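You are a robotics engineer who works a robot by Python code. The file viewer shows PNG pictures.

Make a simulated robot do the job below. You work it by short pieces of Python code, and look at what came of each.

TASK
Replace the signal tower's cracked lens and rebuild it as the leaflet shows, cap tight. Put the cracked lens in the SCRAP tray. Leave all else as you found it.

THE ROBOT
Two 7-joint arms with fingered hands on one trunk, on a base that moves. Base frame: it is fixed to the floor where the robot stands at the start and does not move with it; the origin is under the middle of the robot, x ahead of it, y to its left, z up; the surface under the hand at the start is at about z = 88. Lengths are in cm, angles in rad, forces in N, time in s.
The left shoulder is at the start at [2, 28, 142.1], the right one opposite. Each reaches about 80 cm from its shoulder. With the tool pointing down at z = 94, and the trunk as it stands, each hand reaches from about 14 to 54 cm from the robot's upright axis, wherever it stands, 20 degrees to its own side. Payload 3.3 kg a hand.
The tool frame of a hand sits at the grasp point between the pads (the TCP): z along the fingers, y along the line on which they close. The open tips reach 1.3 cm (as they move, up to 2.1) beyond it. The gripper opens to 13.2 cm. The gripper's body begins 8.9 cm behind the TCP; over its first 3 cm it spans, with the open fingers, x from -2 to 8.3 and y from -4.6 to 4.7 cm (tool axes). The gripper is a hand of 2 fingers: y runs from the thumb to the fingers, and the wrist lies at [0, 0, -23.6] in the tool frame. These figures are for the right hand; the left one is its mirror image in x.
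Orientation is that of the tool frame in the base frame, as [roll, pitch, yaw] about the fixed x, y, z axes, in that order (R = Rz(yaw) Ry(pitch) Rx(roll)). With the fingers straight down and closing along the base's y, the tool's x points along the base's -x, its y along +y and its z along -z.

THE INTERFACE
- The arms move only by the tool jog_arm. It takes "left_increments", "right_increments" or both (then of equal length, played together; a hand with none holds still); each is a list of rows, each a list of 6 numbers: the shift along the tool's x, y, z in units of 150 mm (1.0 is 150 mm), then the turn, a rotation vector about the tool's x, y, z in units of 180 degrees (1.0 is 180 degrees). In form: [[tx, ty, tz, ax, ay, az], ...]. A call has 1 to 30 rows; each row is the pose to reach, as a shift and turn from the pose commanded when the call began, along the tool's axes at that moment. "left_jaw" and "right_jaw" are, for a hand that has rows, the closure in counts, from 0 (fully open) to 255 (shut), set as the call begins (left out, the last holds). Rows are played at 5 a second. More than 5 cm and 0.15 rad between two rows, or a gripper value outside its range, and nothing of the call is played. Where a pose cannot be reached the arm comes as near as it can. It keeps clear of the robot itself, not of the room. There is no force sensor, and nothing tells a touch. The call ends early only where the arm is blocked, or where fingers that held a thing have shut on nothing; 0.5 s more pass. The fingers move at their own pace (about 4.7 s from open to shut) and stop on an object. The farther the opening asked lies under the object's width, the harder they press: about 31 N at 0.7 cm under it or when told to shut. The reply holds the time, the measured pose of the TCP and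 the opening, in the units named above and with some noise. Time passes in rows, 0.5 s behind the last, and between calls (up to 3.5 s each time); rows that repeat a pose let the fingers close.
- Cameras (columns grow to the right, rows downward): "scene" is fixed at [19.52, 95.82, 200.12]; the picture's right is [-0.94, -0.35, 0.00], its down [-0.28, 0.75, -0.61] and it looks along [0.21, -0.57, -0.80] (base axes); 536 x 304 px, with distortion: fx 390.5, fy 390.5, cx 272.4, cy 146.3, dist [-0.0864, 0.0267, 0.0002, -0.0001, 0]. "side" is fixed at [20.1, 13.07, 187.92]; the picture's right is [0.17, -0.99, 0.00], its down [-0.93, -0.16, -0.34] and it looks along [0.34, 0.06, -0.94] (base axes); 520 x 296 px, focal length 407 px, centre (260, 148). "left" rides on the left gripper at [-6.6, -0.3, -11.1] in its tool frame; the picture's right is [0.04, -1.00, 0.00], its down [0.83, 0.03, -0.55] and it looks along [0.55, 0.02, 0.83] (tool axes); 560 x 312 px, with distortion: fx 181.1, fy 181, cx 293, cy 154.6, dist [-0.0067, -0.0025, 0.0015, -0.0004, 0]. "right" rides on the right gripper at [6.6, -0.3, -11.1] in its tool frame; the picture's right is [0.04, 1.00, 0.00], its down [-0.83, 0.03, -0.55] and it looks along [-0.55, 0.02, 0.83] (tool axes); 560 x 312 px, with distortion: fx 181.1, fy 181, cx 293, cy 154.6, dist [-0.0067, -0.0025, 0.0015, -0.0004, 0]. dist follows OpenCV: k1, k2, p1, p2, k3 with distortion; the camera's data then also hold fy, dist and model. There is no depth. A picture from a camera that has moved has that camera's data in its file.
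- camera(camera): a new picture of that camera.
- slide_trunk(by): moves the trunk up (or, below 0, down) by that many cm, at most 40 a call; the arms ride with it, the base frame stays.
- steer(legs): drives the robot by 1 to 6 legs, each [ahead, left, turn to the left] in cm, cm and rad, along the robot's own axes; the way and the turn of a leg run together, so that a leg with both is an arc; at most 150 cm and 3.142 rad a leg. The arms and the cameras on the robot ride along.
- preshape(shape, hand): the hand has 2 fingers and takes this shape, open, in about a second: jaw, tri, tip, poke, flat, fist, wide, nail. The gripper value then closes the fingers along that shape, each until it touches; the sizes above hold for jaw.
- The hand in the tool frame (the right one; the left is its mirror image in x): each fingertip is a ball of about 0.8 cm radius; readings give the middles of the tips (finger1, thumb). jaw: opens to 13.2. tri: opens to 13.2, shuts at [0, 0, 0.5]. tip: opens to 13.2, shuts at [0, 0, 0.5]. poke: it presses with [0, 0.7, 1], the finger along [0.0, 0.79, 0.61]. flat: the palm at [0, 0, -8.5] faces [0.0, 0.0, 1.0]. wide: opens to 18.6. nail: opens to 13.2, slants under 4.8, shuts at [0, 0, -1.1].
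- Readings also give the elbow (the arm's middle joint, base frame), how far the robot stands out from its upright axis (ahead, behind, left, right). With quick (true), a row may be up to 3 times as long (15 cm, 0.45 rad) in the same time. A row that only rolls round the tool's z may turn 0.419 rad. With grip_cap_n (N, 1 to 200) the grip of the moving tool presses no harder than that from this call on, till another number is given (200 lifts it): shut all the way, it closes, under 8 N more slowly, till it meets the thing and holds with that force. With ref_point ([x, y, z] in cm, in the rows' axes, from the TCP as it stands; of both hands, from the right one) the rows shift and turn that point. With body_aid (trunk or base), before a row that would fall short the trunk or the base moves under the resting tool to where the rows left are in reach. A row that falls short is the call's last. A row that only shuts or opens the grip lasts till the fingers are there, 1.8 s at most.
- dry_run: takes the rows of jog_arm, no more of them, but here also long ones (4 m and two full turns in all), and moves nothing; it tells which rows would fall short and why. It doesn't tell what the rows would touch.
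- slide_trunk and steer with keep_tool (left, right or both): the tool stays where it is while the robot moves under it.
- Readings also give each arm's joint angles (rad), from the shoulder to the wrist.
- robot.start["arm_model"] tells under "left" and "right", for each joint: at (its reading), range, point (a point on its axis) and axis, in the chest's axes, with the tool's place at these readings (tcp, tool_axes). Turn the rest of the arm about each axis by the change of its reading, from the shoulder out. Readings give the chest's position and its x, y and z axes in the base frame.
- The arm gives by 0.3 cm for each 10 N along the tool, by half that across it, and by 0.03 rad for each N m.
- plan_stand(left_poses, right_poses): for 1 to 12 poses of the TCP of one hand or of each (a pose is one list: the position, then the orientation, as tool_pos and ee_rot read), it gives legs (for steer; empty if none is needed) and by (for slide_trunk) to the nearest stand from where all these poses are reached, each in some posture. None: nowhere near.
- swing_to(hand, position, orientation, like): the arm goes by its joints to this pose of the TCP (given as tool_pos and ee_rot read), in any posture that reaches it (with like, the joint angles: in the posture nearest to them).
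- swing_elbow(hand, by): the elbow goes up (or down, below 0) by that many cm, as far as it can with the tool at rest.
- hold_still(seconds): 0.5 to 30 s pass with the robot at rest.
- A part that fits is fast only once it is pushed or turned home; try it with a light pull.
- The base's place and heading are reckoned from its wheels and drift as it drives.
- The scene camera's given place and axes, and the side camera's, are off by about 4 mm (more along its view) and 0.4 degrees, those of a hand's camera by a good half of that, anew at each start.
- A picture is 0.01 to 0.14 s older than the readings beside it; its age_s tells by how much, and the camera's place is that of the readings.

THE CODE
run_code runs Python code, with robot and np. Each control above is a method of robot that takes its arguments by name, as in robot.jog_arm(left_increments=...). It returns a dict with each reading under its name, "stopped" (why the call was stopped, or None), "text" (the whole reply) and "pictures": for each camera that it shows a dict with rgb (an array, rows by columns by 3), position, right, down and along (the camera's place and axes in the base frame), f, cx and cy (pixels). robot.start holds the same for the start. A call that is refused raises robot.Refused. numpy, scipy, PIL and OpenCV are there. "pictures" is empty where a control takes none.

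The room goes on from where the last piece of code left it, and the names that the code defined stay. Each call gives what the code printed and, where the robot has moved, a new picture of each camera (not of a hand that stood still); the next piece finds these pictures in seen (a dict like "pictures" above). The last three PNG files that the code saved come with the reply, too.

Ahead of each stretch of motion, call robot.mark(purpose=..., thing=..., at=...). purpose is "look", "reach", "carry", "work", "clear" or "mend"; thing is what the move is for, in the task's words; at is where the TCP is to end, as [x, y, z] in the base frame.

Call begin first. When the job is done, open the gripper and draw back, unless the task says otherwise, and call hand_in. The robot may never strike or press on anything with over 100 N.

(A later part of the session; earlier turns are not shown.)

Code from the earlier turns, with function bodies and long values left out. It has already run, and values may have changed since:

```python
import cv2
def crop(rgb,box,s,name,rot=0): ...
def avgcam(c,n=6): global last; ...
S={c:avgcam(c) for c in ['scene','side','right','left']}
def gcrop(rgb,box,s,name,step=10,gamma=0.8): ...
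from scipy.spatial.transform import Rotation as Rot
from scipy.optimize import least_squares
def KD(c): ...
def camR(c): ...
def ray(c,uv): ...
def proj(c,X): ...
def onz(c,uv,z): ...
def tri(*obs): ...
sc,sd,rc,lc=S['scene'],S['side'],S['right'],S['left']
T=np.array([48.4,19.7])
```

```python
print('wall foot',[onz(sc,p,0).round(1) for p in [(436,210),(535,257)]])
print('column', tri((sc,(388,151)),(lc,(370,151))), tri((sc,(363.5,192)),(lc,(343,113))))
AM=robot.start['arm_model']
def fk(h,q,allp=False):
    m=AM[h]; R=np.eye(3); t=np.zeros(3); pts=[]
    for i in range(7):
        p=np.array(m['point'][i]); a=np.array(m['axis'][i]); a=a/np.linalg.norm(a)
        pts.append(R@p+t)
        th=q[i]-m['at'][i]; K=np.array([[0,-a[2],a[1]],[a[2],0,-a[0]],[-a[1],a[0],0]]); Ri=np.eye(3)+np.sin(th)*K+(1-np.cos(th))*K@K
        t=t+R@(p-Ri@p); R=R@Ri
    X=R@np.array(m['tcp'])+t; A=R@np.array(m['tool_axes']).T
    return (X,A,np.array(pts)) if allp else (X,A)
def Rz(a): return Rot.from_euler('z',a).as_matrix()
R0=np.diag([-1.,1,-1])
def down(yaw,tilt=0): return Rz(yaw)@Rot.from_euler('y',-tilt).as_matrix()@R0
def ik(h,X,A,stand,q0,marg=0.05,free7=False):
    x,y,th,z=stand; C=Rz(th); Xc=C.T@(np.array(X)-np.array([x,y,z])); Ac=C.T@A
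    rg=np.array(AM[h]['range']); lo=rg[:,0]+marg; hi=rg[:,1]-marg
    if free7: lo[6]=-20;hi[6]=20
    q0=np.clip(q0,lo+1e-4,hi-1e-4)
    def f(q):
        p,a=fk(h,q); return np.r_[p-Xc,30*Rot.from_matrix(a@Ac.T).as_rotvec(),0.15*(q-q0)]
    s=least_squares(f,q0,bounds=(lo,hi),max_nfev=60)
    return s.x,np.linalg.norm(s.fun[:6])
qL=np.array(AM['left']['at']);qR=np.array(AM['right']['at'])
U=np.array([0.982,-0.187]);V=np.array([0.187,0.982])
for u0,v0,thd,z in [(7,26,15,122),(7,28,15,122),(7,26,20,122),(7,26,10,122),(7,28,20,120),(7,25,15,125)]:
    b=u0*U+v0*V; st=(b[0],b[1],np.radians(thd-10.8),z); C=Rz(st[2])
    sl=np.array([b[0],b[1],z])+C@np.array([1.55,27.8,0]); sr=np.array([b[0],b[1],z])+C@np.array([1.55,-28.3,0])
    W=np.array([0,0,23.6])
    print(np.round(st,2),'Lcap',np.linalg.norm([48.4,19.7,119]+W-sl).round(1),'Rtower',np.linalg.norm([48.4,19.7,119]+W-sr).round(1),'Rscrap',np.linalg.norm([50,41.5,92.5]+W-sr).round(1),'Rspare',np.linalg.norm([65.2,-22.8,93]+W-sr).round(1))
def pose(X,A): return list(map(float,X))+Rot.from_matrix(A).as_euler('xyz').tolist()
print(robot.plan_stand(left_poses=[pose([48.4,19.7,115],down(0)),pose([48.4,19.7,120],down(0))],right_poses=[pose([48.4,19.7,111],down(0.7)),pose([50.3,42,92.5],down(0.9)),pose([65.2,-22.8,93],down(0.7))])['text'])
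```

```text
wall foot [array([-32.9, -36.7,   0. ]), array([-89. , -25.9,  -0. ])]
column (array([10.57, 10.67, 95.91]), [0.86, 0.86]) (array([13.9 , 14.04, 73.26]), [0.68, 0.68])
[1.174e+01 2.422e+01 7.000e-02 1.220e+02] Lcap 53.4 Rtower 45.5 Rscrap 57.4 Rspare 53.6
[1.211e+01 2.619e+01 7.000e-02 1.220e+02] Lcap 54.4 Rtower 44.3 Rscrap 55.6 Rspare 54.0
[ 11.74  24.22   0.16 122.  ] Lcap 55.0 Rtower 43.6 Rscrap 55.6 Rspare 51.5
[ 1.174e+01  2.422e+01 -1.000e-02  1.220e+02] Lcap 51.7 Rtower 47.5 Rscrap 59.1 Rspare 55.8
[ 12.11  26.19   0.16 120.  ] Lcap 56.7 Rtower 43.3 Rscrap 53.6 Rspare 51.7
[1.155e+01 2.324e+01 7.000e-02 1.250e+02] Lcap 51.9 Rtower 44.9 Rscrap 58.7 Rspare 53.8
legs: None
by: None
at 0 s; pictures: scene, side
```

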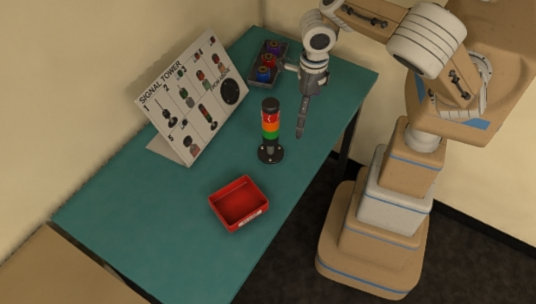

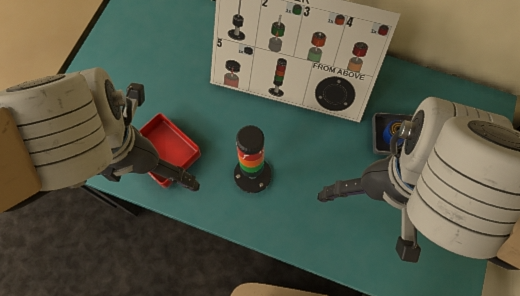

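```python
np.set_printoptions(suppress=True,linewidth=160)
state=dict(robot.start)
def cur(h,r=None):
    r=r or state; return np.array(r[h+'_tool_pos'],float),Rot.from_euler('xyz',r[h+'_ee_rot']).as_matrix()
def row(X0,A0,X,A): return (A0.T@(np.array(X)-X0)/15).tolist()+(Rot.from_matrix(A0.T@A).as_rotvec()/np.pi).tolist()
print(down(0,0.6).round(2))
def tolocal(st,X,A):
    C=Rz(st[2]); return C.T@(np.array(X)-np.array([st[0],st[1],st[3]]))+np.array([0,0,142.]),C.T@A
def margin(h,q):
    rg=np.array(AM[h]['range']); return np.minimum(q-rg[:,0],rg[:,1]-q)
for u0,v0,thd,z,tl in [(6,26,15,130,35),(6,28,15,130,35),(6,30,10,132,35),(6,28,15,135,40),(6,28,15,142,40),(6,26,20,135,35),(6,30,15,135,35)]:
    b=u0*U+v0*V; st=(b[0],b[1],np.radians(thd-10.8),z); t=np.radians(tl)
    print(np.round(st,2),tl)
    q,e=ik('left',[48.4,19.7,119],down(0),st,qL,free7=True); print('  L',q.round(2),round(e,2))
    q=qR
    for nm,X,yw in [('tower',[48.4,19.7,111],0.6),('towerup',[48.4,19.7,119],0.6),('scrapup',[50,41.5,100],1.1),('scrap',[50,41.5,92],1.1),('spare',[65.2,-22.8,92],-0.6)]:
        q,e=ik('right',X,down(yw,t),st,q); print('  R',nm,q.round(2),round(e,2))
```

```text
[[-0.83  0.    0.56]
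 [ 0.    1.    0.  ]
 [-0.56  0.   -0.83]]
[ 10.75  24.41   0.07 130.  ] 35
  L [-1.06  2.52  1.54  2.13 -1.04  0.38 -1.48] 22.33
  R tower [ 2.08  0.3  -1.82  2.3  -1.12 -0.3   1.48] 0.0
  R towerup [ 2.27  0.36 -1.69  2.24 -1.15 -0.02  1.44] 0.0
  R scrapup [ 1.76 -0.25 -2.07  1.42 -0.58 -0.12  0.7 ] 0.0
  R scrap [ 1.56 -0.3  -2.21  1.26 -0.46 -0.18  0.6 ] 0.0
  R spare [ 1.66  0.8  -2.33  1.41 -0.73 -0.43  1.29] 0.0
[ 11.13  26.37   0.07 130.  ] 35
  L [-1.06  2.52  1.55  2.15 -1.01  0.37 -1.46] 23.61
  R tower [ 2.08  0.37 -1.82  2.37 -1.13 -0.31  1.47] 0.0
  R towerup [ 2.27  0.43 -1.68  2.31 -1.16 -0.01  1.44] 0.0
  R scrapup [ 1.76 -0.18 -2.05  1.52 -0.6  -0.18  0.69] 0.0
  R scrap [ 1.56 -0.23 -2.18  1.37 -0.47 -0.24  0.57] 0.0
  R spare [ 1.64  0.86 -2.29  1.4  -0.72 -0.43  1.21] 0.0
[ 11.5   28.34  -0.01 132.  ] 35
  L [-1.1   2.52  1.54  2.14 -1.03  0.34 -1.41] 22.71
  R tower [ 2.01  0.37 -1.85  2.32 -1.05 -0.37  1.3 ] 0.0
  R towerup [ 2.21  0.42 -1.72  2.29 -1.1  -0.08  1.32] 0.0
  R scrapup [ 1.7  -0.21 -2.07  1.48 -0.55 -0.17  0.59] 0.0
  R scrap [ 1.5  -0.26 -2.2   1.3  -0.42 -0.21  0.47] 0.0
  R spare [ 1.51  0.74 -2.2   1.18 -0.65 -0.35  1.09] 0.0
[ 11.13  26.37   0.07 135.  ] 40
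  L [-1.1   2.52  1.46  2.17 -0.97  0.29 -1.49] 23.59
  R tower [ 1.92  0.33 -1.93  2.41 -1.11 -0.65  1.48] 0.0
  R towerup [ 2.16  0.4  -1.79  2.44 -1.14 -0.33  1.53] 0.0
  R scrapup [ 1.63 -0.17 -2.18  1.51 -0.39 -0.33  0.59] 0.0
  R scrap [ 1.41 -0.22 -2.31  1.29 -0.24 -0.32  0.47] 0.0
  R spare [ 1.45  0.82 -2.28  1.32 -0.54 -0.56  1.19] 0.0
[ 11.13  26.37   0.07 142.  ] 40
  L [-1.1   2.52  1.29  2.21 -0.85  0.2  -1.53] 24.28
  R tower [ 1.73  0.32 -2.1   2.3  -0.9  -0.87  1.26] 0.0
  R towerup [ 2.02  0.31 -2.    2.42 -1.02 -0.61  1.5 ] 0.0
  R scrapup [ 1.49 -0.26 -2.39  1.33 -0.2  -0.31  0.57] 0.0
  R scrap [ 1.21 -0.32 -2.51  0.99 -0.09 -0.22  0.46] 0.0
  R spare [ 1.23  0.67 -2.3   1.03 -0.37 -0.48  1.19] 0.0
[ 10.75  24.41   0.16 135.  ] 35
  L [-1.1   2.52  1.46  2.18 -0.95  0.29 -1.56] 24.49
  R tower [ 1.98  0.3  -1.94  2.39 -1.15 -0.51  1.6 ] 0.0
  R towerup [ 2.2   0.37 -1.79  2.4  -1.17 -0.2   1.61] 0.0
  R scrapup [ 1.67 -0.2  -2.18  1.45 -0.5  -0.24  0.72] 0.0
  R scrap [ 1.46 -0.26 -2.31  1.24 -0.37 -0.26  0.61] 0.0
  R spare [ 1.55  0.88 -2.39  1.41 -0.59 -0.49  1.31] 0.0
[ 11.5   28.34   0.07 135.  ] 35
  L [-1.1   2.52  1.46  2.19 -0.94  0.29 -1.47] 24.94
  R tower [ 1.95  0.41 -1.92  2.41 -1.1  -0.51  1.41] 0.0
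  R towerup [ 2.18  0.46 -1.78  2.42 -1.13 -0.19  1.45] 0.0
  R scrapup [ 1.65 -0.14 -2.13  1.53 -0.51 -0.27  0.61] 0.0
  R scrap [ 1.44 -0.2  -2.26  1.33 -0.36 -0.28  0.48] 0.0
  R spare [ 1.46  0.85 -2.25  1.25 -0.56 -0.4   1.12] 0.0
at 0 s; pictures: none, as the robot has not moved
```

```python
qLn=np.array([2.3,0.1,-1.9,1.3,-1.2,0.7,-2.0]); qRn=np.array([1.6,0.2,-2.1,1.4,-0.5,-0.2,0.8])
def world(st,P): return P@Rz(st[2]).T+np.array([st[0],st[1],st[3]])
def clear_tower(h,q,st):
    X,A,P=fk(h,q,True); pts=world(st,np.array([P[3],P[4],P[5],X-9*A[:,2]]))
    s=np.concatenate([np.linspace(pts[i],pts[i+1],12) for i in range(3)])
    return np.sqrt(((s[:,:2]-T)**2).sum(1)+np.maximum(s[:,2]-113,0)**2).min()
import time
t0=time.time()
for z in (128,135,142):
  for thd in (0,10,20):
    for v0 in (20,24,28,32):
        b=6.5*U+v0*V; st=(b[0],b[1],np.radians(thd-10.8),z)
        q,e=ik('left',[48.4,19.7,119],down(0),st,qLn,free7=True,marg=.08)
        q1,e1=ik('right',[49.5,41.5,92],down(0.8,0.61),st,qRn,marg=.08)
        q2,e2=ik('right',[65.2,-22.8,92],down(-0.6,0.61),st,qRn,marg=.08)
        print(z,thd,v0,'L %.1f'%e,q[:6].round(2),'scrap %.1f'%e1,q1[:6].round(2),'cl %.1f'%clear_tower('right',q1,st),'spare %.1f'%e2,q2[3].round(2))
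print(time.time()-t0)
```

```text
128 0 20 L 0.0 [ 2.34 -0.01 -1.94  1.38 -1.39  0.83] scrap 8.0 [ 0.86 -0.32 -1.38  1.2  -0.6  -0.8 ] cl 10.8 spare 0.0 0.91
128 0 24 L 0.0 [ 2.34 -0.16 -1.96  1.22 -1.39  0.89] scrap 4.9 [ 0.89 -0.32 -1.35  1.2  -0.71 -0.82] cl 9.2 spare 0.0 0.95
128 0 28 L 0.0 [ 2.39 -0.32 -2.09  1.09 -1.25  1.05] scrap 1.9 [ 0.95 -0.32 -1.34  1.2  -0.85 -0.83] cl 8.5 spare 0.0 0.95
128 0 32 L 1.9 [ 2.49 -0.32 -2.21  1.23 -0.78  1.1 ] scrap 0.0 [ 1.34 -0.32 -1.78  1.31 -0.84 -0.51] cl 10.9 spare 0.0 0.92
128 10 20 L 0.0 [ 2.36 -0.3  -2.08  1.05 -1.34  1.02] scrap 4.4 [ 0.92 -0.32 -1.31  1.12 -0.69 -0.87] cl 7.9 spare 0.0 1.3
128 10 24 L 1.2 [ 2.5  -0.32 -2.25  1.23 -0.76  1.12] scrap 1.4 [ 0.94 -0.32 -1.28  1.14 -0.83 -0.91] cl 7.8 spare 0.0 1.33
128 10 28 L 3.2 [ 2.48 -0.32 -2.14  1.24 -0.8   1.05] scrap 0.0 [ 1.41 -0.32 -1.85  1.3  -0.84 -0.51] cl 10.7 spare 0.0 1.32
128 10 32 L 5.4 [ 2.46 -0.32 -2.06  1.25 -0.82  0.98] scrap 0.0 [ 1.59 -0.27 -2.06  1.54 -0.72 -0.47] cl 11.9 spare 0.0 1.29
128 20 20 L 2.9 [ 2.48 -0.32 -2.2   1.22 -0.77  1.08] scrap 0.6 [ 0.95 -0.32 -1.2   1.05 -0.79 -0.99] cl 7.4 spare 0.0 1.59
128 20 24 L 4.7 [ 2.46 -0.32 -2.09  1.25 -0.81  1.01] scrap 0.0 [ 1.49 -0.32 -1.95  1.28 -0.85 -0.47] cl 11.0 spare 0.0 1.6
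128 20 28 L 6.6 [ 2.45 -0.32 -2.    1.27 -0.83  0.94] scrap 0.0 [ 1.58 -0.24 -2.05  1.52 -0.8  -0.5 ] cl 11.5 spare 0.0 1.58
128 20 32 L 8.7 [ 2.44 -0.32 -1.93  1.3  -0.82  0.88] scrap 0.0 [ 1.61 -0.13 -2.07  1.71 -0.81 -0.59] cl 11.3 spare 0.0 1.54
135 0 20 L 0.0 [ 2.16  0.05 -1.88  1.53 -1.33  0.6 ] scrap 8.3 [ 0.72 -0.32 -1.42  1.08 -0.39 -0.75] cl 11.3 spare 0.0 0.63
135 0 24 L 0.0 [ 2.15 -0.09 -1.87  1.38 -1.34  0.64] scrap 5.0 [ 0.73 -0.32 -1.38  1.07 -0.46 -0.78] cl 11.2 spare 0.0 0.68
135 0 28 L 0.0 [ 2.15 -0.24 -1.89  1.19 -1.35  0.69] scrap 1.8 [ 0.74 -0.32 -1.34  1.05 -0.54 -0.82] cl 10.1 spare 0.0 0.68
135 0 32 L 1.3 [ 2.2  -0.32 -1.98  1.17 -1.19  0.78] scrap 0.0 [ 1.13 -0.32 -1.84  1.13 -0.65 -0.54] cl 11.1 spare 0.0 0.63
135 10 20 L 0.0 [ 2.16 -0.21 -1.94  1.22 -1.31  0.71] scrap 4.7 [ 0.78 -0.32 -1.36  1.   -0.43 -0.81] cl 9.8 spare 0.0 1.11
135 10 24 L 0.5 [ 2.21 -0.32 -2.01  1.16 -1.19  0.81] scrap 1.4 [ 0.77 -0.32 -1.32  0.99 -0.49 -0.86] cl 9.4 spare 0.0 1.14
135 10 28 L 2.7 [ 2.19 -0.32 -1.92  1.2  -1.18  0.73] scrap 0.0 [ 1.18 -0.32 -1.9   1.12 -0.66 -0.56] cl 10.8 spare 0.0 1.14
135 10 32 L 5.0 [ 2.18 -0.32 -1.86  1.23 -1.14  0.67] scrap 0.0 [ 1.4  -0.29 -2.19  1.36 -0.56 -0.5 ] cl 12.0 spare 0.0 1.1
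135 20 20 L 2.3 [ 2.2  -0.32 -1.98  1.17 -1.16  0.77] scrap 0.9 [ 0.81 -0.32 -1.28  0.92 -0.45 -0.89] cl 8.9 spare 0.0 1.42
135 20 24 L 4.2 [ 2.18 -0.32 -1.89  1.22 -1.16  0.69] scrap 0.0 [ 1.25 -0.32 -1.98  1.09 -0.69 -0.54] cl 11.0 spare 0.0 1.43
135 20 28 L 6.3 [ 2.18 -0.32 -1.83  1.27 -1.12  0.64] scrap 0.0 [ 1.39 -0.26 -2.16  1.35 -0.64 -0.55] cl 11.7 spare 0.0 1.42
135 20 32 L 8.5 [ 2.18 -0.32 -1.79  1.31 -1.07  0.6 ] scrap 0.0 [ 1.41 -0.14 -2.17  1.54 -0.62 -0.65] cl 11.3 spare 0.0 1.38
142 0 20 L 0.0 [ 2.01  0.06 -1.92  1.6  -1.23  0.44] scrap 9.6 [ 0.63 -0.32 -1.47  0.94 -0.25 -0.63] cl 11.4 spare 1.4 0.21
142 0 24 L 0.0 [ 2.   -0.08 -1.91  1.46 -1.25  0.47] scrap 6.3 [ 0.63 -0.32 -1.44  0.91 -0.28 -0.65] cl 12.5 spare 1.2 0.21
142 0 28 L 0.0 [ 1.99 -0.22 -1.91  1.28 -1.26  0.52] scrap 3.0 [ 0.64 -0.32 -1.42  0.88 -0.32 -0.66] cl 11.9 spare 1.2 0.21
142 0 32 L 1.0 [ 1.92 -0.32 -1.81  1.1  -1.38  0.45] scrap 0.0 [ 0.76 -0.32 -1.56  0.84 -0.42 -0.59] cl 11.3 spare 1.5 0.21
142 10 20 L 0.0 [ 2.   -0.19 -1.95  1.3  -1.23  0.53] scrap 6.2 [ 0.68 -0.32 -1.43  0.85 -0.26 -0.66] cl 11.3 spare 0.0 0.79
142 10 24 L 0.1 [ 1.93 -0.32 -1.85  1.09 -1.37  0.49] scrap 2.8 [ 0.68 -0.32 -1.41  0.83 -0.28 -0.69] cl 10.9 spare 0.0 0.82
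142 10 28 L 2.4 [ 1.91 -0.32 -1.78  1.14 -1.35  0.41] scrap 0.0 [ 0.85 -0.32 -1.7   0.82 -0.42 -0.59] cl 10.9 spare 0.0 0.82
142 10 32 L 4.8 [ 1.9  -0.32 -1.74  1.2  -1.3   0.38] scrap 0.0 [ 1.17 -0.32 -2.27  1.1  -0.4  -0.47] cl 12.3 spare 0.0 0.77
142 20 20 L 2.0 [ 1.92 -0.32 -1.82  1.1  -1.35  0.45] scrap 2.5 [ 0.72 -0.32 -1.39  0.75 -0.25 -0.7 ] cl 10.0 spare 0.0 1.17
142 20 24 L 4.0 [ 1.91 -0.32 -1.76  1.17 -1.32  0.39] scrap 0.0 [ 0.93 -0.32 -1.8   0.78 -0.45 -0.59] cl 10.8 spare 0.0 1.18
142 20 28 L 6.2 [ 1.9  -0.32 -1.72  1.24 -1.27  0.35] scrap 0.0 [ 1.19 -0.3  -2.28  1.08 -0.45 -0.51] cl 12.2 spare 0.0 1.16
142 20 32 L 8.6 [ 1.9  -0.32 -1.7   1.29 -1.22  0.32] scrap 0.0 [ 1.23 -0.18 -2.29  1.3  -0.41 -0.62] cl 11.7 spare 0.0 1.12
3.613689661026001
at 0 s; pictures: none, as the robot has not moved
```

```python
def dry(h,wps,st=None):
    X0,A0=cur(h); rows=[row(X0,A0,*(tolocal(st,X,A) if st else (X,A))) for X,A in wps]
    try:
        r=robot.dry_run(**{h+'_increments':rows}); return r['text']
    except robot.Refused as e: return 'REF '+str(e)
print(dry('left',[([48.4,19.7,122],down(0)),([48.4,19.7,115],down(0))]))
for u0,v0,thd,z in [(8,30,0,135),(8,32,0,135),(8,32,10,135),(6.5,32,20,135),(8,36,10,132)]:
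    b=u0*U+v0*V; st=(b[0],b[1],np.radians(thd-10.8),z); t=.61
    print(np.round(st,2))
    print(dry('right',[([48.4,19.7,111],down(.6,t)),([48.4,19.7,119],down(.6,t)),([49.2,40.5,112],down(.9,t)),([49.2,40.5,92],down(.9,t)),([49.2,40.5,105],down(.9,t)),([50,20,121],down(.3,t)),([65.2,-22.8,102],down(-.6,t)),([65.2,-22.8,92],down(-.6,t))],st))
    print(robot.plan_stand(left_poses=[pose(*tolocal(st,[48.4,19.7,zz],down(0))) for zz in (115,120)])['text'])
```

```text
left hand would fall short: row 1, 2 (row 1: joint 2, 5 at its end (1 is at the shoulder); short by 13.4 cm and 0.0 rad; another posture of the arm reaches the last pose; with body_aid the robot looks for a place from which the rows are in reach)
left fingertips at the last pose, as now bent (base frame): [[48.2, 26.9, 114.7], [48.2, 12.0, 114.7]]
[ 13.47  27.96  -0.19 135.  ]
right hand would fall short: row 3, 4, 5 (row 3: the arm would meet the robot's body; short by 2.1 cm and 0.035 rad; another posture of the arm reaches the last pose; with body_aid the robot looks for a place from which the rows are in reach)
right fingertips at the last pose, as now bent (base frame): [[63.5, -33.8, 98.7], [57.6, -47.3, 98.7]]
legs: [[0.0, 0.0, -0.262]]
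by: 0.0
[ 13.84  29.93  -0.19 135.  ]
every row is in reach
right fingertips at the last pose, as now bent (base frame): [[63.5, -35.8, 98.7], [57.6, -49.3, 98.7]]
legs: [[0.0, -7.5, 0.0], [0.0, 0.0, -0.262]]
by: 0.0
[ 13.84  29.93  -0.01 135.  ]
every row is in reach
right fingertips at the last pose, as now bent (base frame): [[56.4, -46.3, 98.7], [48.2, -58.6, 98.7]]
legs: [[0.0, 0.0, -0.524]]
by: 0.0
[ 12.37  30.21   0.16 135.  ]
right hand would fall short: row 1, 2, 7, 8 (row 1: joint 4 at its end (1 is at the shoulder); short by 3.1 cm and 0.105 rad; another posture of the arm reaches the last pose; with body_aid the robot looks for a place from which the rows are in reach)
right fingertips at the last pose, as now bent (base frame): [[49.0, -55.9, 98.7], [38.8, -66.6, 98.7]]
legs: [[0.0, -7.5, 0.0], [0.0, 0.0, -0.524]]
by: 0.0
[ 14.59  33.86  -0.01 132.  ]
right hand would fall short: row 1, 2 (row 1: joint 4 at its end (1 is at the shoulder); short by 1.6 cm and 0.07 rad; another posture of the arm reaches the last pose; with body_aid the robot looks for a place from which the rows are in reach)
right fingertips at the last pose, as now bent (base frame): [[55.7, -50.2, 101.7], [47.5, -62.5, 101.7]]
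legs: [[0.0, -7.5, 0.0], [0.0, 0.0, -0.524]]
by: 0.0
at 0 s; pictures: scene, side
```

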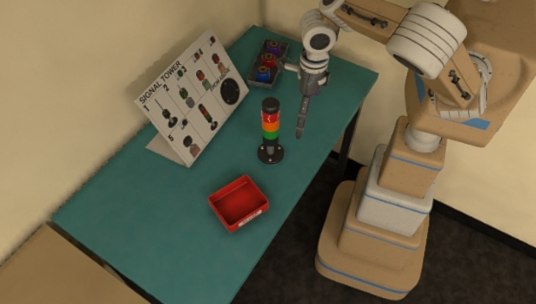

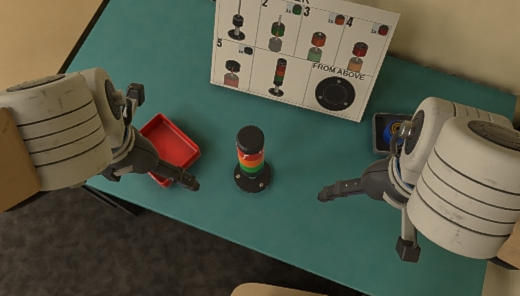

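```python
st0=(0.36,0.26,0,142.)
for X,yw in [([48,19.7,124],0),([48,19.7,124],-0.8),([46,22,125],-0.5)]:
    q,e=ik('left',X,down(yw),st0,np.array([2.2,0.5,-2.0,1.5,-1.1,0.5,-2.0])); print(q.round(2),e)
    for s in np.linspace(0,1,9):
        x,a,p=fk('left',qL+(q-qL)*s,True); print('   ',world(st0,x).round(1),a[:,2].round(2),world(st0,p[3]).round(0))
```

```text
[ 2.12  0.09 -2.3   1.13 -1.2   0.78 -2.16] 0.0029016255210910138
    [ 33.4  32.9 129.8] [ 0.01  0.   -1.  ] [ 14.  43. 164.]
    [ 33.7  42.2 131.7] [ 0.17 -0.21 -0.96] [  6.  51. 160.]
    [ 33.   45.9 128. ] [ 0.29 -0.44 -0.85] [  3.  55. 152.]
    [ 34.4  42.4 122.3] [ 0.3  -0.67 -0.68] [  4.  57. 144.]
    [ 37.1  33.4 118.4] [ 0.17 -0.83 -0.53] [ 10.  56. 137.]
    [ 38.6  23.1 117. ] [-0.06 -0.86 -0.51] [ 19.  51. 136.]
    [ 39.2  16.2 116.6] [-0.25 -0.72 -0.65] [ 26.  45. 140.]
    [ 41.8  15.4 117.5] [-0.25 -0.41 -0.88] [ 29.  37. 148.]
    [ 48.   19.7 124. ] [ 0. -0. -1.] [ 28.  28. 156.]
[ 2.2   0.06 -2.47  1.22 -0.95  0.87 -2.79] 0.003158584290997686
    [ 33.4  32.9 129.8] [ 0.01  0.   -1.  ] [ 14.  43. 164.]
    [ 33.5  41.8 131.4] [ 0.17 -0.23 -0.96] [  6.  51. 160.]
    [ 33.1  44.7 127.8] [ 0.29 -0.49 -0.83] [  2.  56. 152.]
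    [ 34.7  40.3 122.6] [ 0.29 -0.72 -0.63] [  4.  57. 143.]
    [ 37.3  30.5 119.3] [ 0.14 -0.87 -0.47] [ 11.  55. 137.]
    [ 38.2  20.  118.2] [-0.09 -0.89 -0.45] [ 19.  51. 137.]
    [ 38.2  13.6 117.3] [-0.29 -0.74 -0.61] [ 26.  44. 141.]
    [ 40.9  13.9 117.5] [-0.27 -0.42 -0.87] [ 29.  36. 149.]
    [ 48.   19.7 124. ] [ 0. -0. -1.] [ 27.  28. 157.]
[ 2.21  0.19 -2.32  1.33 -1.14  0.75 -2.58] 0.0021950416858712188
    [ 33.4  32.9 129.8] [ 0.01  0.   -1.  ] [ 14.  43. 164.]
    [ 33.4  41.9 131.7] [ 0.17 -0.19 -0.97] [  6.  50. 161.]
    [ 32.6  45.2 128.6] [ 0.29 -0.43 -0.86] [  2.  55. 153.]
    [ 34.   41.7 123.6] [ 0.3  -0.65 -0.7 ] [  3.  57. 145.]
    [ 36.5  33.  120.4] [ 0.17 -0.81 -0.56] [  9.  56. 139.]
    [ 37.9  23.2 119.4] [-0.04 -0.85 -0.53] [ 18.  52. 138.]
    [ 38.2  16.8 119. ] [-0.22 -0.71 -0.67] [ 25.  47. 142.]
    [ 40.4  16.5 119.4] [-0.22 -0.41 -0.88] [ 28.  39. 150.]
    [ 46.  22. 125.] [ 0. -0. -1.] [ 26.  32. 158.]
at 0 s; pictures: none, as the robot has not moved
```

```python
for X,yw in [([46,22,129],-0.55),([45,24,129],-0.55)]:
    q,e=ik('left',X,down(yw),st0,np.array([2.2,0.5,-2.0,1.5,-1.1,0.5,-2.7]),marg=.12); print(q.round(2),e)
    for s in np.linspace(0,1,11):
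        x,a,p=fk('left',qL+(q-qL)*s,True); x=world(st0,x); print('   ',x.round(1),(x+7.5*a[:,1]).round(1),(x-7.5*a[:,1]).round(1))
    q2,e=ik('left',[48.4,19.7,115],down(yw),st0,q); print(q2.round(2),e)
```

```text
[ 2.24  0.16 -2.25  1.2  -1.33  0.81 -2.79] 0.0024834162266806846
    [ 33.4  32.9 129.8] [ 33.4  40.4 129.8] [ 33.4  25.4 129.8]
    [ 33.7  40.7 132.2] [ 31.8  47.9 130.8] [ 35.5  33.6 133.5]
    [ 32.7  45.3 130.8] [ 29.8  51.5 127.8] [ 35.6  39.1 133.9]
    [ 32.7  45.4 127.1] [ 29.6  50.4 122.6] [ 35.8  40.3 131.7]
    [ 34.3  41.2 123.3] [ 31.6  45.4 117.7] [ 37.   37.  128.9]
    [ 36.5  34.1 121. ] [ 34.4  37.8 114.9] [ 38.6  30.4 127.2]
    [ 38.   26.3 120.4] [ 36.9  30.2 114. ] [ 39.1  22.5 126.7]
    [ 38.6  20.1 120.5] [ 38.8  24.6 114.5] [ 38.4  15.6 126.5]
    [ 39.4  17.2 121. ] [ 41.2  22.6 116.1] [ 37.7  11.9 125.9]
    [ 41.9  18.1 123. ] [ 45.1  24.3 120.1] [ 38.7  12.  125.9]
    [ 46.  22. 129.] [ 49.9  28.4 129. ] [ 42.1  15.6 129. ]
[ 1.91  0.13 -2.24  1.14 -1.13  0.56 -2.66] 0.0005119791279111791
[ 2.25  0.25 -2.22  1.29 -1.35  0.76 -2.79] 0.001757079159450615
    [ 33.4  32.9 129.8] [ 33.4  40.4 129.8] [ 33.4  25.4 129.8]
    [ 33.6  40.7 132.2] [ 31.7  47.9 130.9] [ 35.4  33.5 133.5]
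    [ 32.5  45.3 131. ] [ 29.7  51.6 128.2] [ 35.3  38.9 133.9]
    [ 32.4  45.5 127.5] [ 29.4  50.8 123.2] [ 35.4  40.2 131.9]
    [ 33.8  41.7 123.9] [ 31.2  46.2 118.5] [ 36.5  37.2 129.3]
    [ 36.   35.  121.6] [ 34.   39.1 115.6] [ 37.9  31.  127.6]
    [ 37.5  27.7 120.9] [ 36.6  31.8 114.7] [ 38.4  23.5 127.1]
    [ 38.2  21.7 121. ] [ 38.6  26.4 115.1] [ 37.8  17.  126.8]
    [ 39.1  18.9 121.5] [ 41.   24.4 116.7] [ 37.1  13.5 126.3]
    [ 41.3  19.9 123.4] [ 44.6  26.  120.6] [ 38.   13.8 126.2]
    [ 45.  24. 129.] [ 48.9  30.4 129. ] [ 41.1  17.6 129. ]
[ 1.91  0.13 -2.23  1.14 -1.14  0.56 -2.67] 0.0004414009253519145
at 0 s; pictures: none, as the robot has not moved
```

```python
def show(r,h=None):
    global state; state=dict(state); state.update({k:v for k,v in r.items()})
    print('stopped:',r['stopped'],'clock',r.get('clock'))
    for hh in ([h] if h else ['left','right']):
        print(hh,r[hh+'_tool_pos'],r[hh+'_ee_rot'],'w',r[hh+'_width'],r[hh+'_fingertips'],r[hh+'_joint angles'])
X=[44.5,24.5,129]
q,e=ik('left',X,down(-0.55),st0,np.array([2.2,0.5,-2.0,1.5,-1.1,0.5,-2.7]),marg=.12)
robot.mark(purpose='reach',thing="signal tower's cap",at=[48.4,19.7,115])
p=pose(X,down(-0.55))
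try:
    r=robot.swing_to(hand='left',position=p[:3],orientation=p[3:],like=q.tolist()); show(r); print(r['text'])
except robot.Refused as e: print('REF',e)
```

```text
REF it found no way there; nothing moved
at 0 s; pictures: scene, side
```

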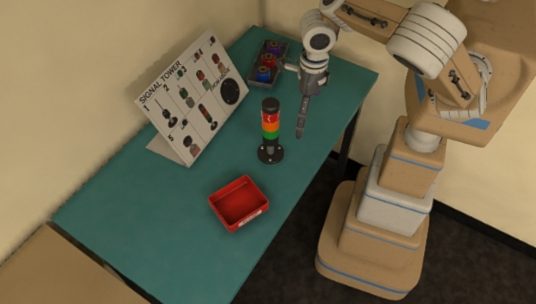

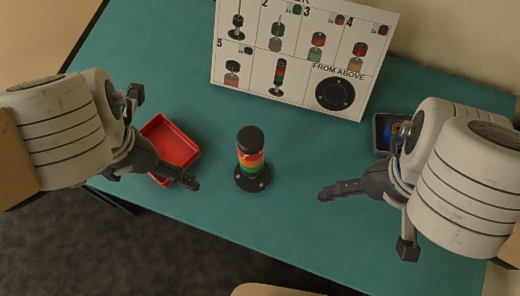

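```python
def swingcheck(q):
    xs=[];cl=99;cr=99
    for s in np.linspace(0,1,25):
        x,a,p=fk('left',qL+(q-qL)*s,True); x=world(st0,x); xs.append(x)
        for f in (x+7.5*a[:,1],x-7.5*a[:,1],x-8.3*a[:,0]-9*a[:,2]):
            cl=min(cl,np.hypot(max(np.linalg.norm(f[:2]-T)-2.7,0),max(f[2]-115.4,0)))
            cr=min(cr,np.linalg.norm(f-[34.7,6.7,132]),np.linalg.norm(f-[34.7,3.7,141]))
    xs=np.array(xs); d=xs[-1]-xs[0]; t=np.clip((xs-xs[0])@d/(d@d),0,1)
    return round(np.linalg.norm(xs-xs[0]-t[:,None]*d,axis=1).max(),1),round(min(xs[0,2],xs[-1,2])-xs[:,2].min(),1),round(cl,1),round(cr,1)
for X in ([44,25,124],[42,27,122],[40,30,122],[45,28,122],[42,30,126],[38,32,124],[46,24,123],[36,28,124]):
  for q0 in ([2.2,0.5,-2.0,1.5,-1.1,0.5,-2.7],[2.6,0.2,-2.45,1.6,-0.9,1.0,-2.7],[1.8,0.9,-1.5,1.6,-1.3,0.2,-2.7]):
    q,e=ik('left',X,down(-0.55),st0,np.array(q0),marg=.1); print(X,q.round(2),round(e,2),[float(v) for v in swingcheck(q)])
```

```text
[44, 25, 124] [ 2.16  0.37 -2.15  1.46 -1.3   0.58 -2.68] 0.0 [13.3, 5.2, 6.4, 11.8]
[44, 25, 124] [ 2.31  0.27 -2.47  1.54 -0.94  0.73 -2.51] 0.0 [12.7, 5.1, 5.2, 8.5]
[44, 25, 124] [ 2.12  0.38 -2.08  1.44 -1.37  0.54 -2.71] 0.0 [13.8, 5.4, 6.9, 12.5]
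[42, 27, 122] [ 2.15  0.48 -2.14  1.62 -1.27  0.5  -2.63] 0.0 [13.4, 3.9, 8.8, 13.5]
[42, 27, 122] [ 2.31  0.37 -2.47  1.68 -0.93  0.62 -2.49] 0.0 [12.3, 4.0, 7.2, 10.0]
[42, 27, 122] [ 2.09  0.5  -2.03  1.59 -1.37  0.45 -2.66] 0.0 [14.0, 4.1, 9.5, 14.5]
[40, 30, 122] [ 2.19  0.6  -2.15  1.73 -1.29  0.46 -2.64] 0.0 [13.7, 3.7, 11.8, 15.3]
[40, 30, 122] [ 2.35  0.49 -2.47  1.78 -0.98  0.57 -2.54] 0.0 [12.2, 3.8, 9.7, 11.8]
[40, 30, 122] [ 2.13  0.62 -2.06  1.72 -1.37  0.43 -2.66] 0.0 [14.1, 3.8, 12.2, 16.1]
[45, 28, 122] [ 2.12  0.41 -2.2   1.42 -1.27  0.55 -2.76] 0.0 [14.2, 5.6, 8.2, 15.3]
[45, 28, 122] [ 2.24  0.34 -2.47  1.49 -0.98  0.68 -2.62] 0.0 [13.1, 5.6, 6.5, 12.5]
[45, 28, 122] [ 2.07  0.43 -2.09  1.39 -1.37  0.5  -2.81] 0.0 [14.9, 5.7, 8.1, 16.3]
[42, 30, 126] [ 2.25  0.51 -2.18  1.56 -1.35  0.58 -2.76] 0.0 [13.8, 6.0, 10.7, 13.9]
[42, 30, 126] [ 2.39  0.42 -2.47  1.63 -1.05  0.71 -2.64] 0.0 [12.7, 5.8, 8.5, 10.8]
[42, 30, 126] [ 2.24  0.52 -2.16  1.56 -1.37  0.58 -2.77] 0.0 [13.9, 6.0, 10.9, 14.1]
[38, 32, 124] [ 2.27  0.68 -2.16  1.82 -1.34  0.49 -2.66] 0.0 [13.8, 4.0, 14.2, 15.8]
[38, 32, 124] [ 2.44  0.57 -2.47  1.86 -1.05  0.58 -2.58] 0.0 [12.3, 4.1, 11.6, 12.5]
[38, 32, 124] [ 2.25  0.69 -2.12  1.81 -1.37  0.48 -2.66] 0.0 [13.9, 4.0, 14.4, 16.2]
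[46, 24, 123] [ 2.11  0.29 -2.19  1.32 -1.27  0.61 -2.73] 0.0 [13.7, 5.9, 4.9, 12.8]
[46, 24, 123] [ 2.24  0.21 -2.47  1.42 -0.94  0.75 -2.55] 0.0 [13.1, 5.8, 3.7, 10.0]
[46, 24, 123] [ 2.07  0.3  -2.09  1.29 -1.37  0.55 -2.78] 0.0 [14.4, 6.2, 5.5, 13.7]
[36, 28, 124] [ 2.27  0.63 -2.08  1.94 -1.31  0.49 -2.46] 0.0 [12.4, 2.6, 13.0, 12.6]
[36, 28, 124] [ 2.49  0.49 -2.47  1.99 -0.93  0.58 -2.37] 0.0 [11.5, 2.8, 11.3, 8.9]
[36, 28, 124] [ 2.22  0.65 -2.01  1.94 -1.37  0.47 -2.47] 0.0 [12.7, 2.7, 13.4, 13.2]
at 0 s; pictures: none, as the robot has not moved
```

```python
X=[41.5,27,122.5]
q,e=ik('left',X,down(-0.55),st0,np.array([2.2,0.5,-2.0,1.5,-1.1,0.5,-2.7]),marg=.12)
robot.mark(purpose='reach',thing="signal tower's cap",at=X)
p=pose(X,down(-0.55))
try:
    r=robot.swing_to(hand='left',position=p[:3],orientation=p[3:],like=q.tolist()); show(r); print(r['text'])
except robot.Refused as e: print('REF',e)
```

```text
REF it found no way there; nothing moved
at 0 s; pictures: scene, side
```

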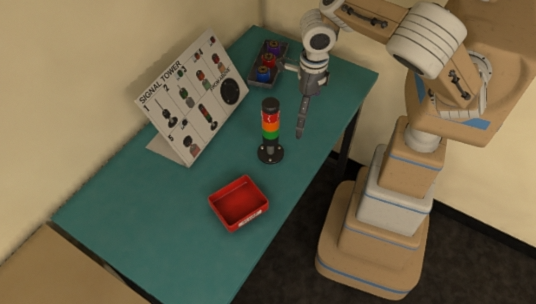

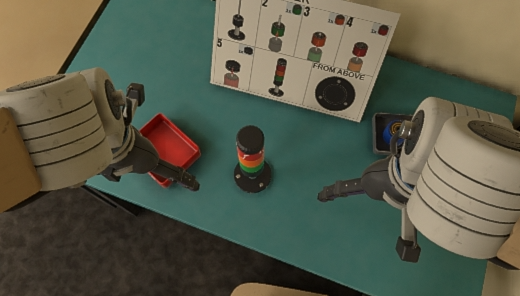

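```python
def stand(u0,v0,thd,z):
    b=u0*U+v0*V; return (b[0],b[1],np.radians(thd-10.8),z)
for s in [(7,0,0,135),(7,3,0,135),(7,0,0,142),(7,4,0,142)]:
    st=stand(*s)
    q,e=ik('left',[48.4,19.7,115],down(-1.0),st,qL,marg=.02); print(s,q.round(2),round(e,2))
    print(dry('left',[([48.4,19.7,122],down(-1.0)),([48.4,19.7,115],down(-1.0))]+[([48.4,19.7,115],down(-1.0+a)) for a in (1,2,3,4,5,5.6)]+[([48.4,19.7,122],down(4.6))],st).split('\n')[0])
for s,tl in [((7,34,5,135),30),((7,34,10,135),30),((7,36,5,132),30),((7,34,10,142),35),((7,34,12,142),30),((6,36,10,135),28)]:
    st=stand(*s); t=np.radians(tl); print(s,tl)
    w=[([48.4,19.7,111],down(.6,t)),([48.4,19.7,119],down(.6,t)),([49.8,41.3,112],down(.8,t)),([49.8,41.3,92],down(.8,t)),([49.8,41.3,108],down(.8,t)),([50,20,121],down(.3,t)),([65.2,-22.8,102],down(-.6,t)),([65.2,-22.8,92],down(-.6,t))]
    print(dry('right',w,st).split('\n')[0]); q=qR
    for i in (0,3,7):
        q,e=ik('right',*w[i],st,q); print('   ',q.round(2),round(e,2),round(clear_tower('right',q,st),1))
```

```text
(7, 0, 0, 135) [-0.86  2.55  0.91  1.91 -1.17  0.47 -2.74] 0.0
left hand would fall short: row 6, 7, 8, 9 (row 6: joint 2, 7 at its end (1 is at the shoulder); short by 0.1 cm and 1.955 rad; another posture of the arm reaches the last pose; with body_aid the robot looks for a place from which the rows are in reach)
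(7, 3, 0, 135) [-1.07  2.55  1.26  1.87 -1.43  0.39 -2.72] 0.01
left hand would fall short: row 1, 6, 7, 8, 9 (row 1: joint 2, 5 at its end (1 is at the shoulder); short by 1.2 cm and 0.105 rad; another posture of the arm reaches the last pose; with body_aid the robot looks for a place from which the rows are in reach)
(7, 0, 0, 142) [-1.02  2.55  0.86  1.92 -1.06  0.29 -2.71] 0.0
left hand would fall short: row 6, 7, 8, 9 (row 6: joint 2, 7 at its end (1 is at the shoulder); short by 0.2 cm and 1.937 rad; another posture of the arm reaches the last pose; with body_aid the robot looks for a place from which the rows are in reach)
(7, 4, 0, 142) [-1.13  2.55  1.07  1.95 -1.18  0.24 -2.64] 1.17
left hand would fall short: row 2, 3, 4, 5, 6, 7, 8, 9 (row 2: joint 1, 2 at its end (1 is at the shoulder); short by 2.4 cm and 0.0 rad; another posture of the arm reaches the last pose; with body_aid the robot looks for a place from which the rows are in reach)
(7, 34, 5, 135) 30
every row is in reach
    [ 1.95  0.4  -1.9   2.27 -0.99 -0.31  1.12] 0.0 7.3
    [ 1.42 -0.35 -2.17  1.3  -0.62 -0.36  0.72] 0.0 13.0
    [ 1.38  0.57 -2.15  0.78 -0.62 -0.07  0.91] 0.0 34.7
(7, 34, 10, 135) 30
every row is in reach
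    [ 1.96  0.47 -1.9   2.37 -1.06 -0.35  1.24] 0.0 7.3
    [ 1.44 -0.28 -2.17  1.4  -0.64 -0.42  0.81] 0.0 12.7
    [ 1.44  0.76 -2.21  1.01 -0.59 -0.16  0.99] 0.0 35.6
(7, 36, 5, 132) 30
every row is in reach
    [ 2.02  0.49 -1.84  2.32 -1.03 -0.21  1.12] 0.0 7.3
    [ 1.51 -0.27 -2.11  1.47 -0.69 -0.39  0.78] 0.0 12.6
    [ 1.46  0.65 -2.15  0.85 -0.66 -0.06  0.88] 0.0 34.6
(7, 34, 10, 142) 35
every row is in reach
    [ 1.72  0.49 -2.05  2.34 -0.88 -0.72  1.04] 0.0 7.5
    [ 1.2  -0.26 -2.3   1.22 -0.37 -0.52  0.58] 0.0 11.7
    [ 1.17  0.65 -2.14  0.78 -0.38 -0.22  0.95] 0.0 34.3
(7, 34, 12, 142) 30
every row is in reach
    [ 1.78  0.46 -2.05  2.33 -0.95 -0.6   1.15] 0.0 7.3
    [ 1.24 -0.29 -2.29  1.19 -0.49 -0.43  0.68] 0.0 13.0
    [ 1.19  0.68 -2.17  0.75 -0.44 -0.1   0.97] 0.0 34.9
(6, 36, 10, 135) 28
every row is in reach
    [ 1.98  0.55 -1.92  2.35 -1.04 -0.29  1.14] 0.0 7.3
    [ 1.45 -0.21 -2.15  1.43 -0.67 -0.4   0.77] 0.0 13.1
    [ 1.39  0.72 -2.16  0.8  -0.61 -0.02  0.89] 0.0 34.8
at 0 s; pictures: scene, side
```

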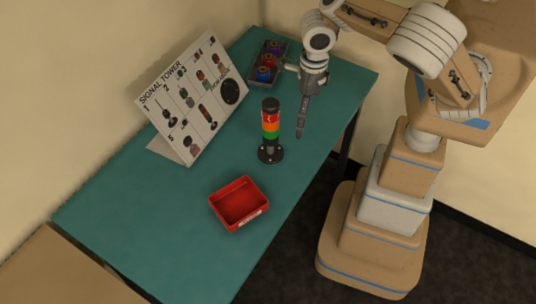

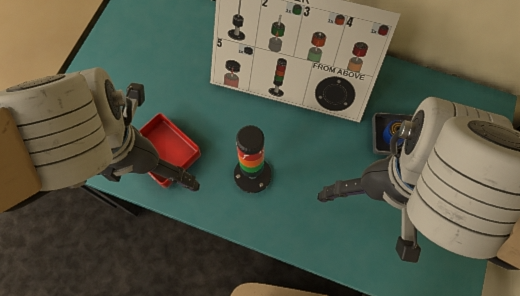

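```python
def leg_to(x,y,th,frm=None):
    x0,y0,t0=frm if frm is not None else state['robot x, y, heading']
    d=th-t0; v=Rz(-(t0+d/2))[:2,:2]@np.array([x-x0,y-y0])/np.sinc(d/2/np.pi)
    return [float(v[0]),float(v[1]),float(d)]
robot.mark(purpose='reach',thing="signal tower's cap",at=[48.4,19.7,129.4])
lg=leg_to(5.6,-0.9,-0.33,(0,0,0)); print(lg)
r=robot.steer(legs=[lg]); show(r); print(r['text'])
```

```text
[5.697587521886353, 0.0321823625539789, -0.33]
stopped: None clock 1.9
left [48.23, 19.45, 129.41] [-3.141, -0.001, 2.815] w 13.19 [[-0.01, 7.33, 0.53], [0.0, -7.52, 0.45]] [-0.419, 2.543, 0.6, 2.014, -1.065, 0.721, -1.997]
right [38.23, -12.89, 132.63] [-3.139, -0.002, 2.814] w 13.2 [[-0.02, 7.38, 0.53], [-0.01, -7.48, 0.48]] [2.321, -0.213, -1.792, 1.246, -1.463, 0.813, 1.421]
clock: 1.9
left_tool_pos: [48.23, 19.45, 129.41]
left_ee_rot: [-3.141, -0.001, 2.815]
left_width: 13.19
left_shape: jaw
left_fingertips: [[-0.01, 7.33, 0.53], [0.0, -7.52, 0.45]]
left_joint angles: [-0.419, 2.543, 0.6, 2.014, -1.065, 0.721, -1.997]
left_elbow: [32.84, 35.3, 164.15]
right_tool_pos: [38.23, -12.89, 132.63]
right_ee_rot: [-3.139, -0.002, 2.814]
right_width: 13.2
right_shape: jaw
right_fingertips: [[-0.02, 7.38, 0.53], [-0.01, -7.48, 0.48]]
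right_joint angles: [2.321, -0.213, -1.792, 1.246, -1.463, 0.813, 1.421]
right_elbow: [20.9, -26.37, 160.73]
trunk travel left (down, up): [-70.2, 5.9]
robot x, y, heading: [5.49, -1.03, -0.332]
stands out: [43.1, 31.0, 50.7, 34.0]
chest position: [6.08, -0.87, 142.08]
chest axes: [[0.9469, -0.3215, -0.0043], [0.3215, 0.9469, -0.0014], [0.0045, 0.0, 1.0]]
at 2 s; pictures: scene, right, left, side
```

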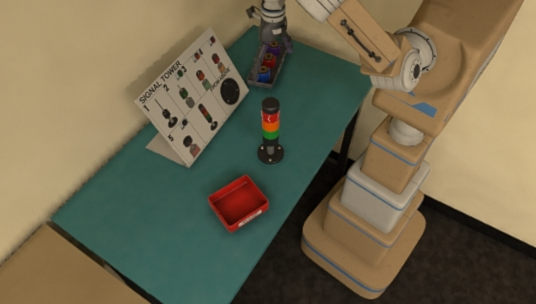

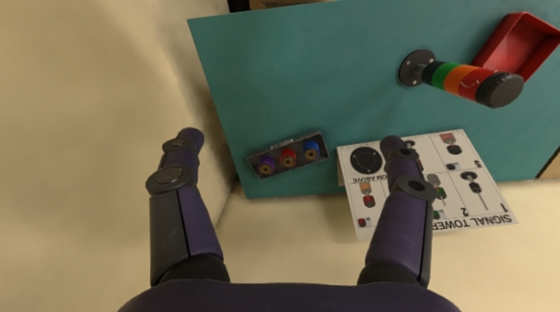

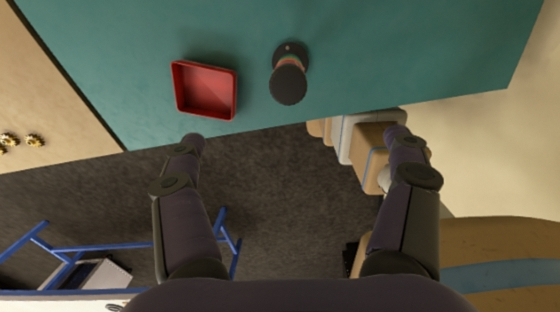

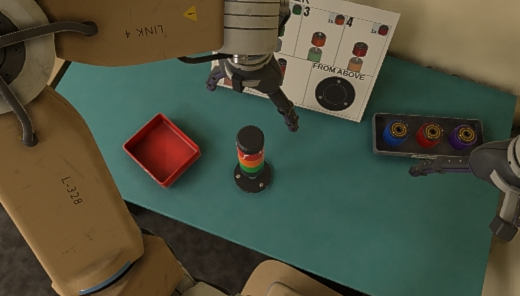

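```python
def avgcam(c,n=6):
    ps=[robot.camera(camera=c)['pictures'][c] for i in range(n)]
    p=dict(ps[-1]); p['rgb']=np.clip(np.mean([q['rgb'].astype(float) for q in ps],0)+.5,0,255).astype(np.uint8)
    for k in ('position','right','down','along'): p[k]=np.mean([q[k] for q in ps],0)
    p['sd']=np.std([q['position'] for q in ps],0)
    return p
S1={c:avgcam(c) for c in ['scene','side','right','left']}
print(S1['left']['position'],S1['left']['sd'],seen['left']['position'])
gcrop(S1['left']['rgb'],(255,35,325,115),12,'a.png')
gcrop(S1['right']['rgb'],(390,40,530,120),9,'b.png')
gcrop(S1['side']['rgb'],(365,105,495,165),9,'c.png')
```

```text
[ 54.36  17.09 140.52] [0. 0. 0.] [ 54.36  17.09 140.52]
at 2 s; pictures: a.png, b.png, c.png
```

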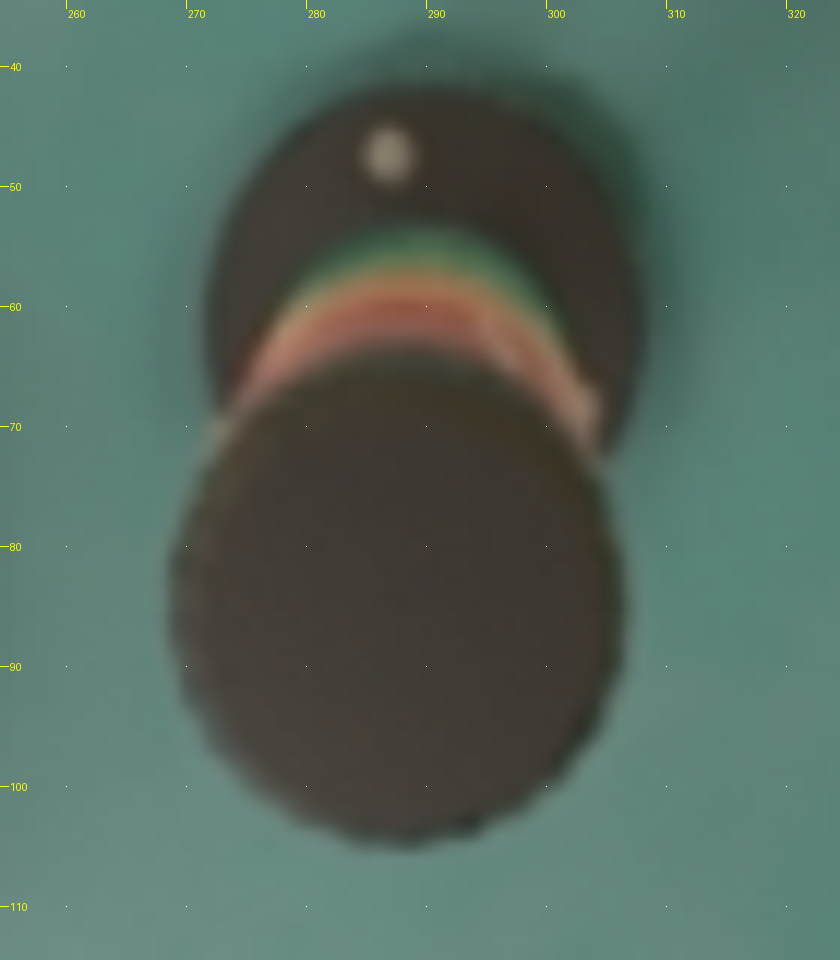

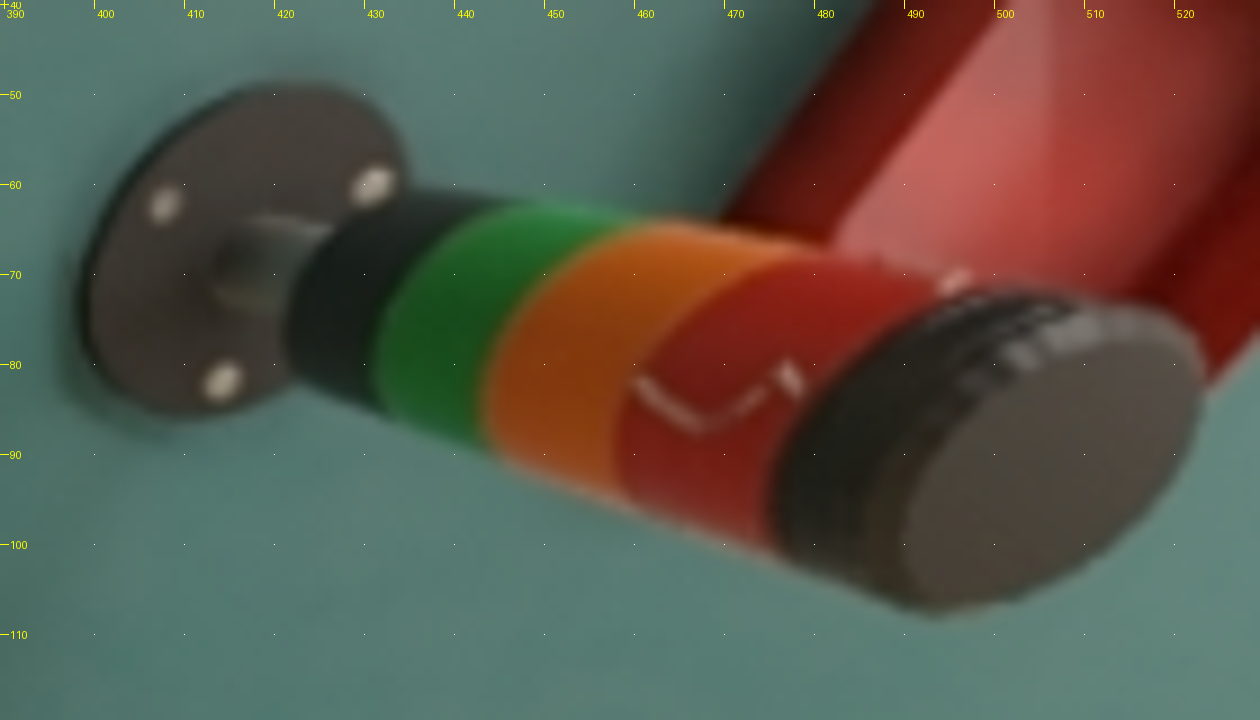

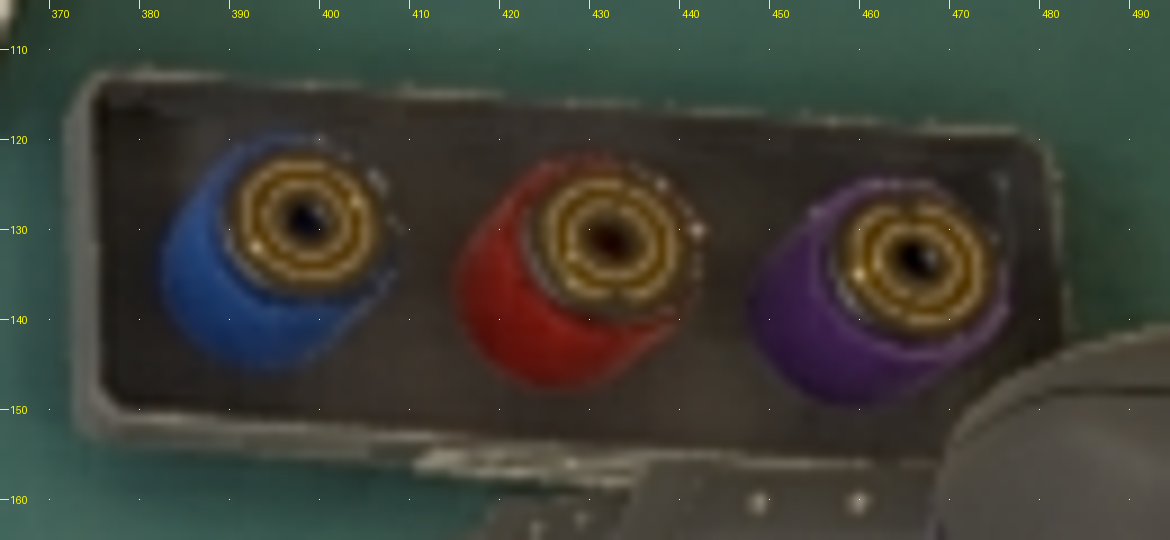

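```python
L1,R1=S1['left'],S1['right']
print('screwC',tri((L1,(286.9,47.4)),(R1,(414.3,81.9))),tri((L1,(286.9,47.4)),(R1,(414.3,81.9)),(rc,(351.6,126.1))))
print('screws R1', [onz(R1,p,89.5).round(2) for p in [(431,60.1),(407.8,62.2),(414.3,81.9)]], 'L',onz(L1,(286.9,47.4),89.5))
print('screws R0', [onz(rc,p,89.5).round(2) for p in [(367.5,112.9),(349.1,108.4),(351.6,126.1)]])
def circ(c,pts,z):
    P=np.array([onz(c,p,z)[:2] for p in pts]); 
    s=least_squares(lambda v:np.linalg.norm(P-v[:2],axis=1)-v[2],np.r_[P.mean(0),2.5]); return s.x.round(3),np.abs(s.fun).max().round(3)
def px(box,s,pts): return [(box[0]+x/s-.5,box[1]+y/s-.5) for x,y in pts]
topR=px((390,40),9,[(903,540),(925,465),(990,390),(1070,348),(1140,338),(1195,365),(1198,420),(1160,495),(1080,565),(990,603),(930,592)])
rimL=px((255,35),12,[(167,610),(185,710),(240,790),(320,838),(400,850),(490,830),(570,765),(615,685),(628,610)])
for z in (114,114.5,115,115.5): print(z,'R top',circ(R1,topR,z),'L rim',circ(L1,rimL,z-.6))
baseL=px((255,35),12,[(203,320),(222,210),(290,125),(420,83),(540,115),(615,195),(648,310),(635,400)])
print('L base',circ(L1,baseL,89.2))
for nm,pts in [('cap bottom',[(770,500),(790,435),(850,365),(920,315),(980,292),(778,550)]),('red bottom',[(613,460),(630,385),(690,310),(760,265),(622,500)]),('orange bottom',[(482,420),(500,345),(560,268),(630,225),(492,460)]),('green bottom',[(376,370),(398,300),(460,230),(520,203),(388,412)])]:
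    for z in {'cap bottom':(112,112.5),'red bottom':(107.5,108),'orange bottom':(103,104),'green bottom':(99,100)}[nm]:
        print(nm,z,circ(R1,px((390,40),9,pts),z))
```

```text
screwC (array([52.44, 19.41, 88.62]), [0.04, 0.04]) (array([52.43, 19.37, 88.45]), [0.04, 0.14, 0.16])
screws R1 [array([47.4 , 22.94, 89.5 ]), array([46.22, 16.93, 89.5 ]), array([52.08, 18.95, 89.5 ])] L [52.49863044 19.34948684 89.5       ]
screws R0 [array([47.24, 22.8 , 89.5 ]), array([46.07, 16.76, 89.5 ]), array([51.9 , 18.82, 89.5 ])]
114 R top (array([48.745, 20.037,  2.38 ]), np.float64(0.056)) L rim (array([48.802, 20.068,  2.765]), np.float64(0.038))
114.5 R top (array([48.463, 19.516,  2.341]), np.float64(0.055)) L rim (array([48.905, 20.013,  2.714]), np.float64(0.037))
115 R top (array([48.181, 18.994,  2.301]), np.float64(0.054)) L rim (array([49.007, 19.958,  2.663]), np.float64(0.036))
115.5 R top (array([47.898, 18.473,  2.261]), np.float64(0.053)) L rim (array([49.109, 19.903,  2.612]), np.float64(0.036))
L base (array([49.078, 19.933,  4.728]), np.float64(0.086))
cap bottom 112 (array([48.609, 19.672,  2.755]), np.float64(0.038))
cap bottom 112.5 (array([48.346, 19.189,  2.711]), np.float64(0.037))
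red bottom 107.5 (array([48.847, 20.163,  2.913]), np.float64(0.037))
red bottom 108 (array([48.613, 19.733,  2.873]), np.float64(0.036))
orange bottom 103 (array([49.169, 20.745,  3.201]), np.float64(0.016))
orange bottom 104 (array([48.747, 19.966,  3.123]), np.float64(0.016))
green bottom 99 (array([49.035, 20.481,  2.941]), np.float64(0.024))
green bottom 100 (array([48.653, 19.777,  2.875]), np.float64(0.023))
at 2 s; pictures: none, as the robot has not moved
```

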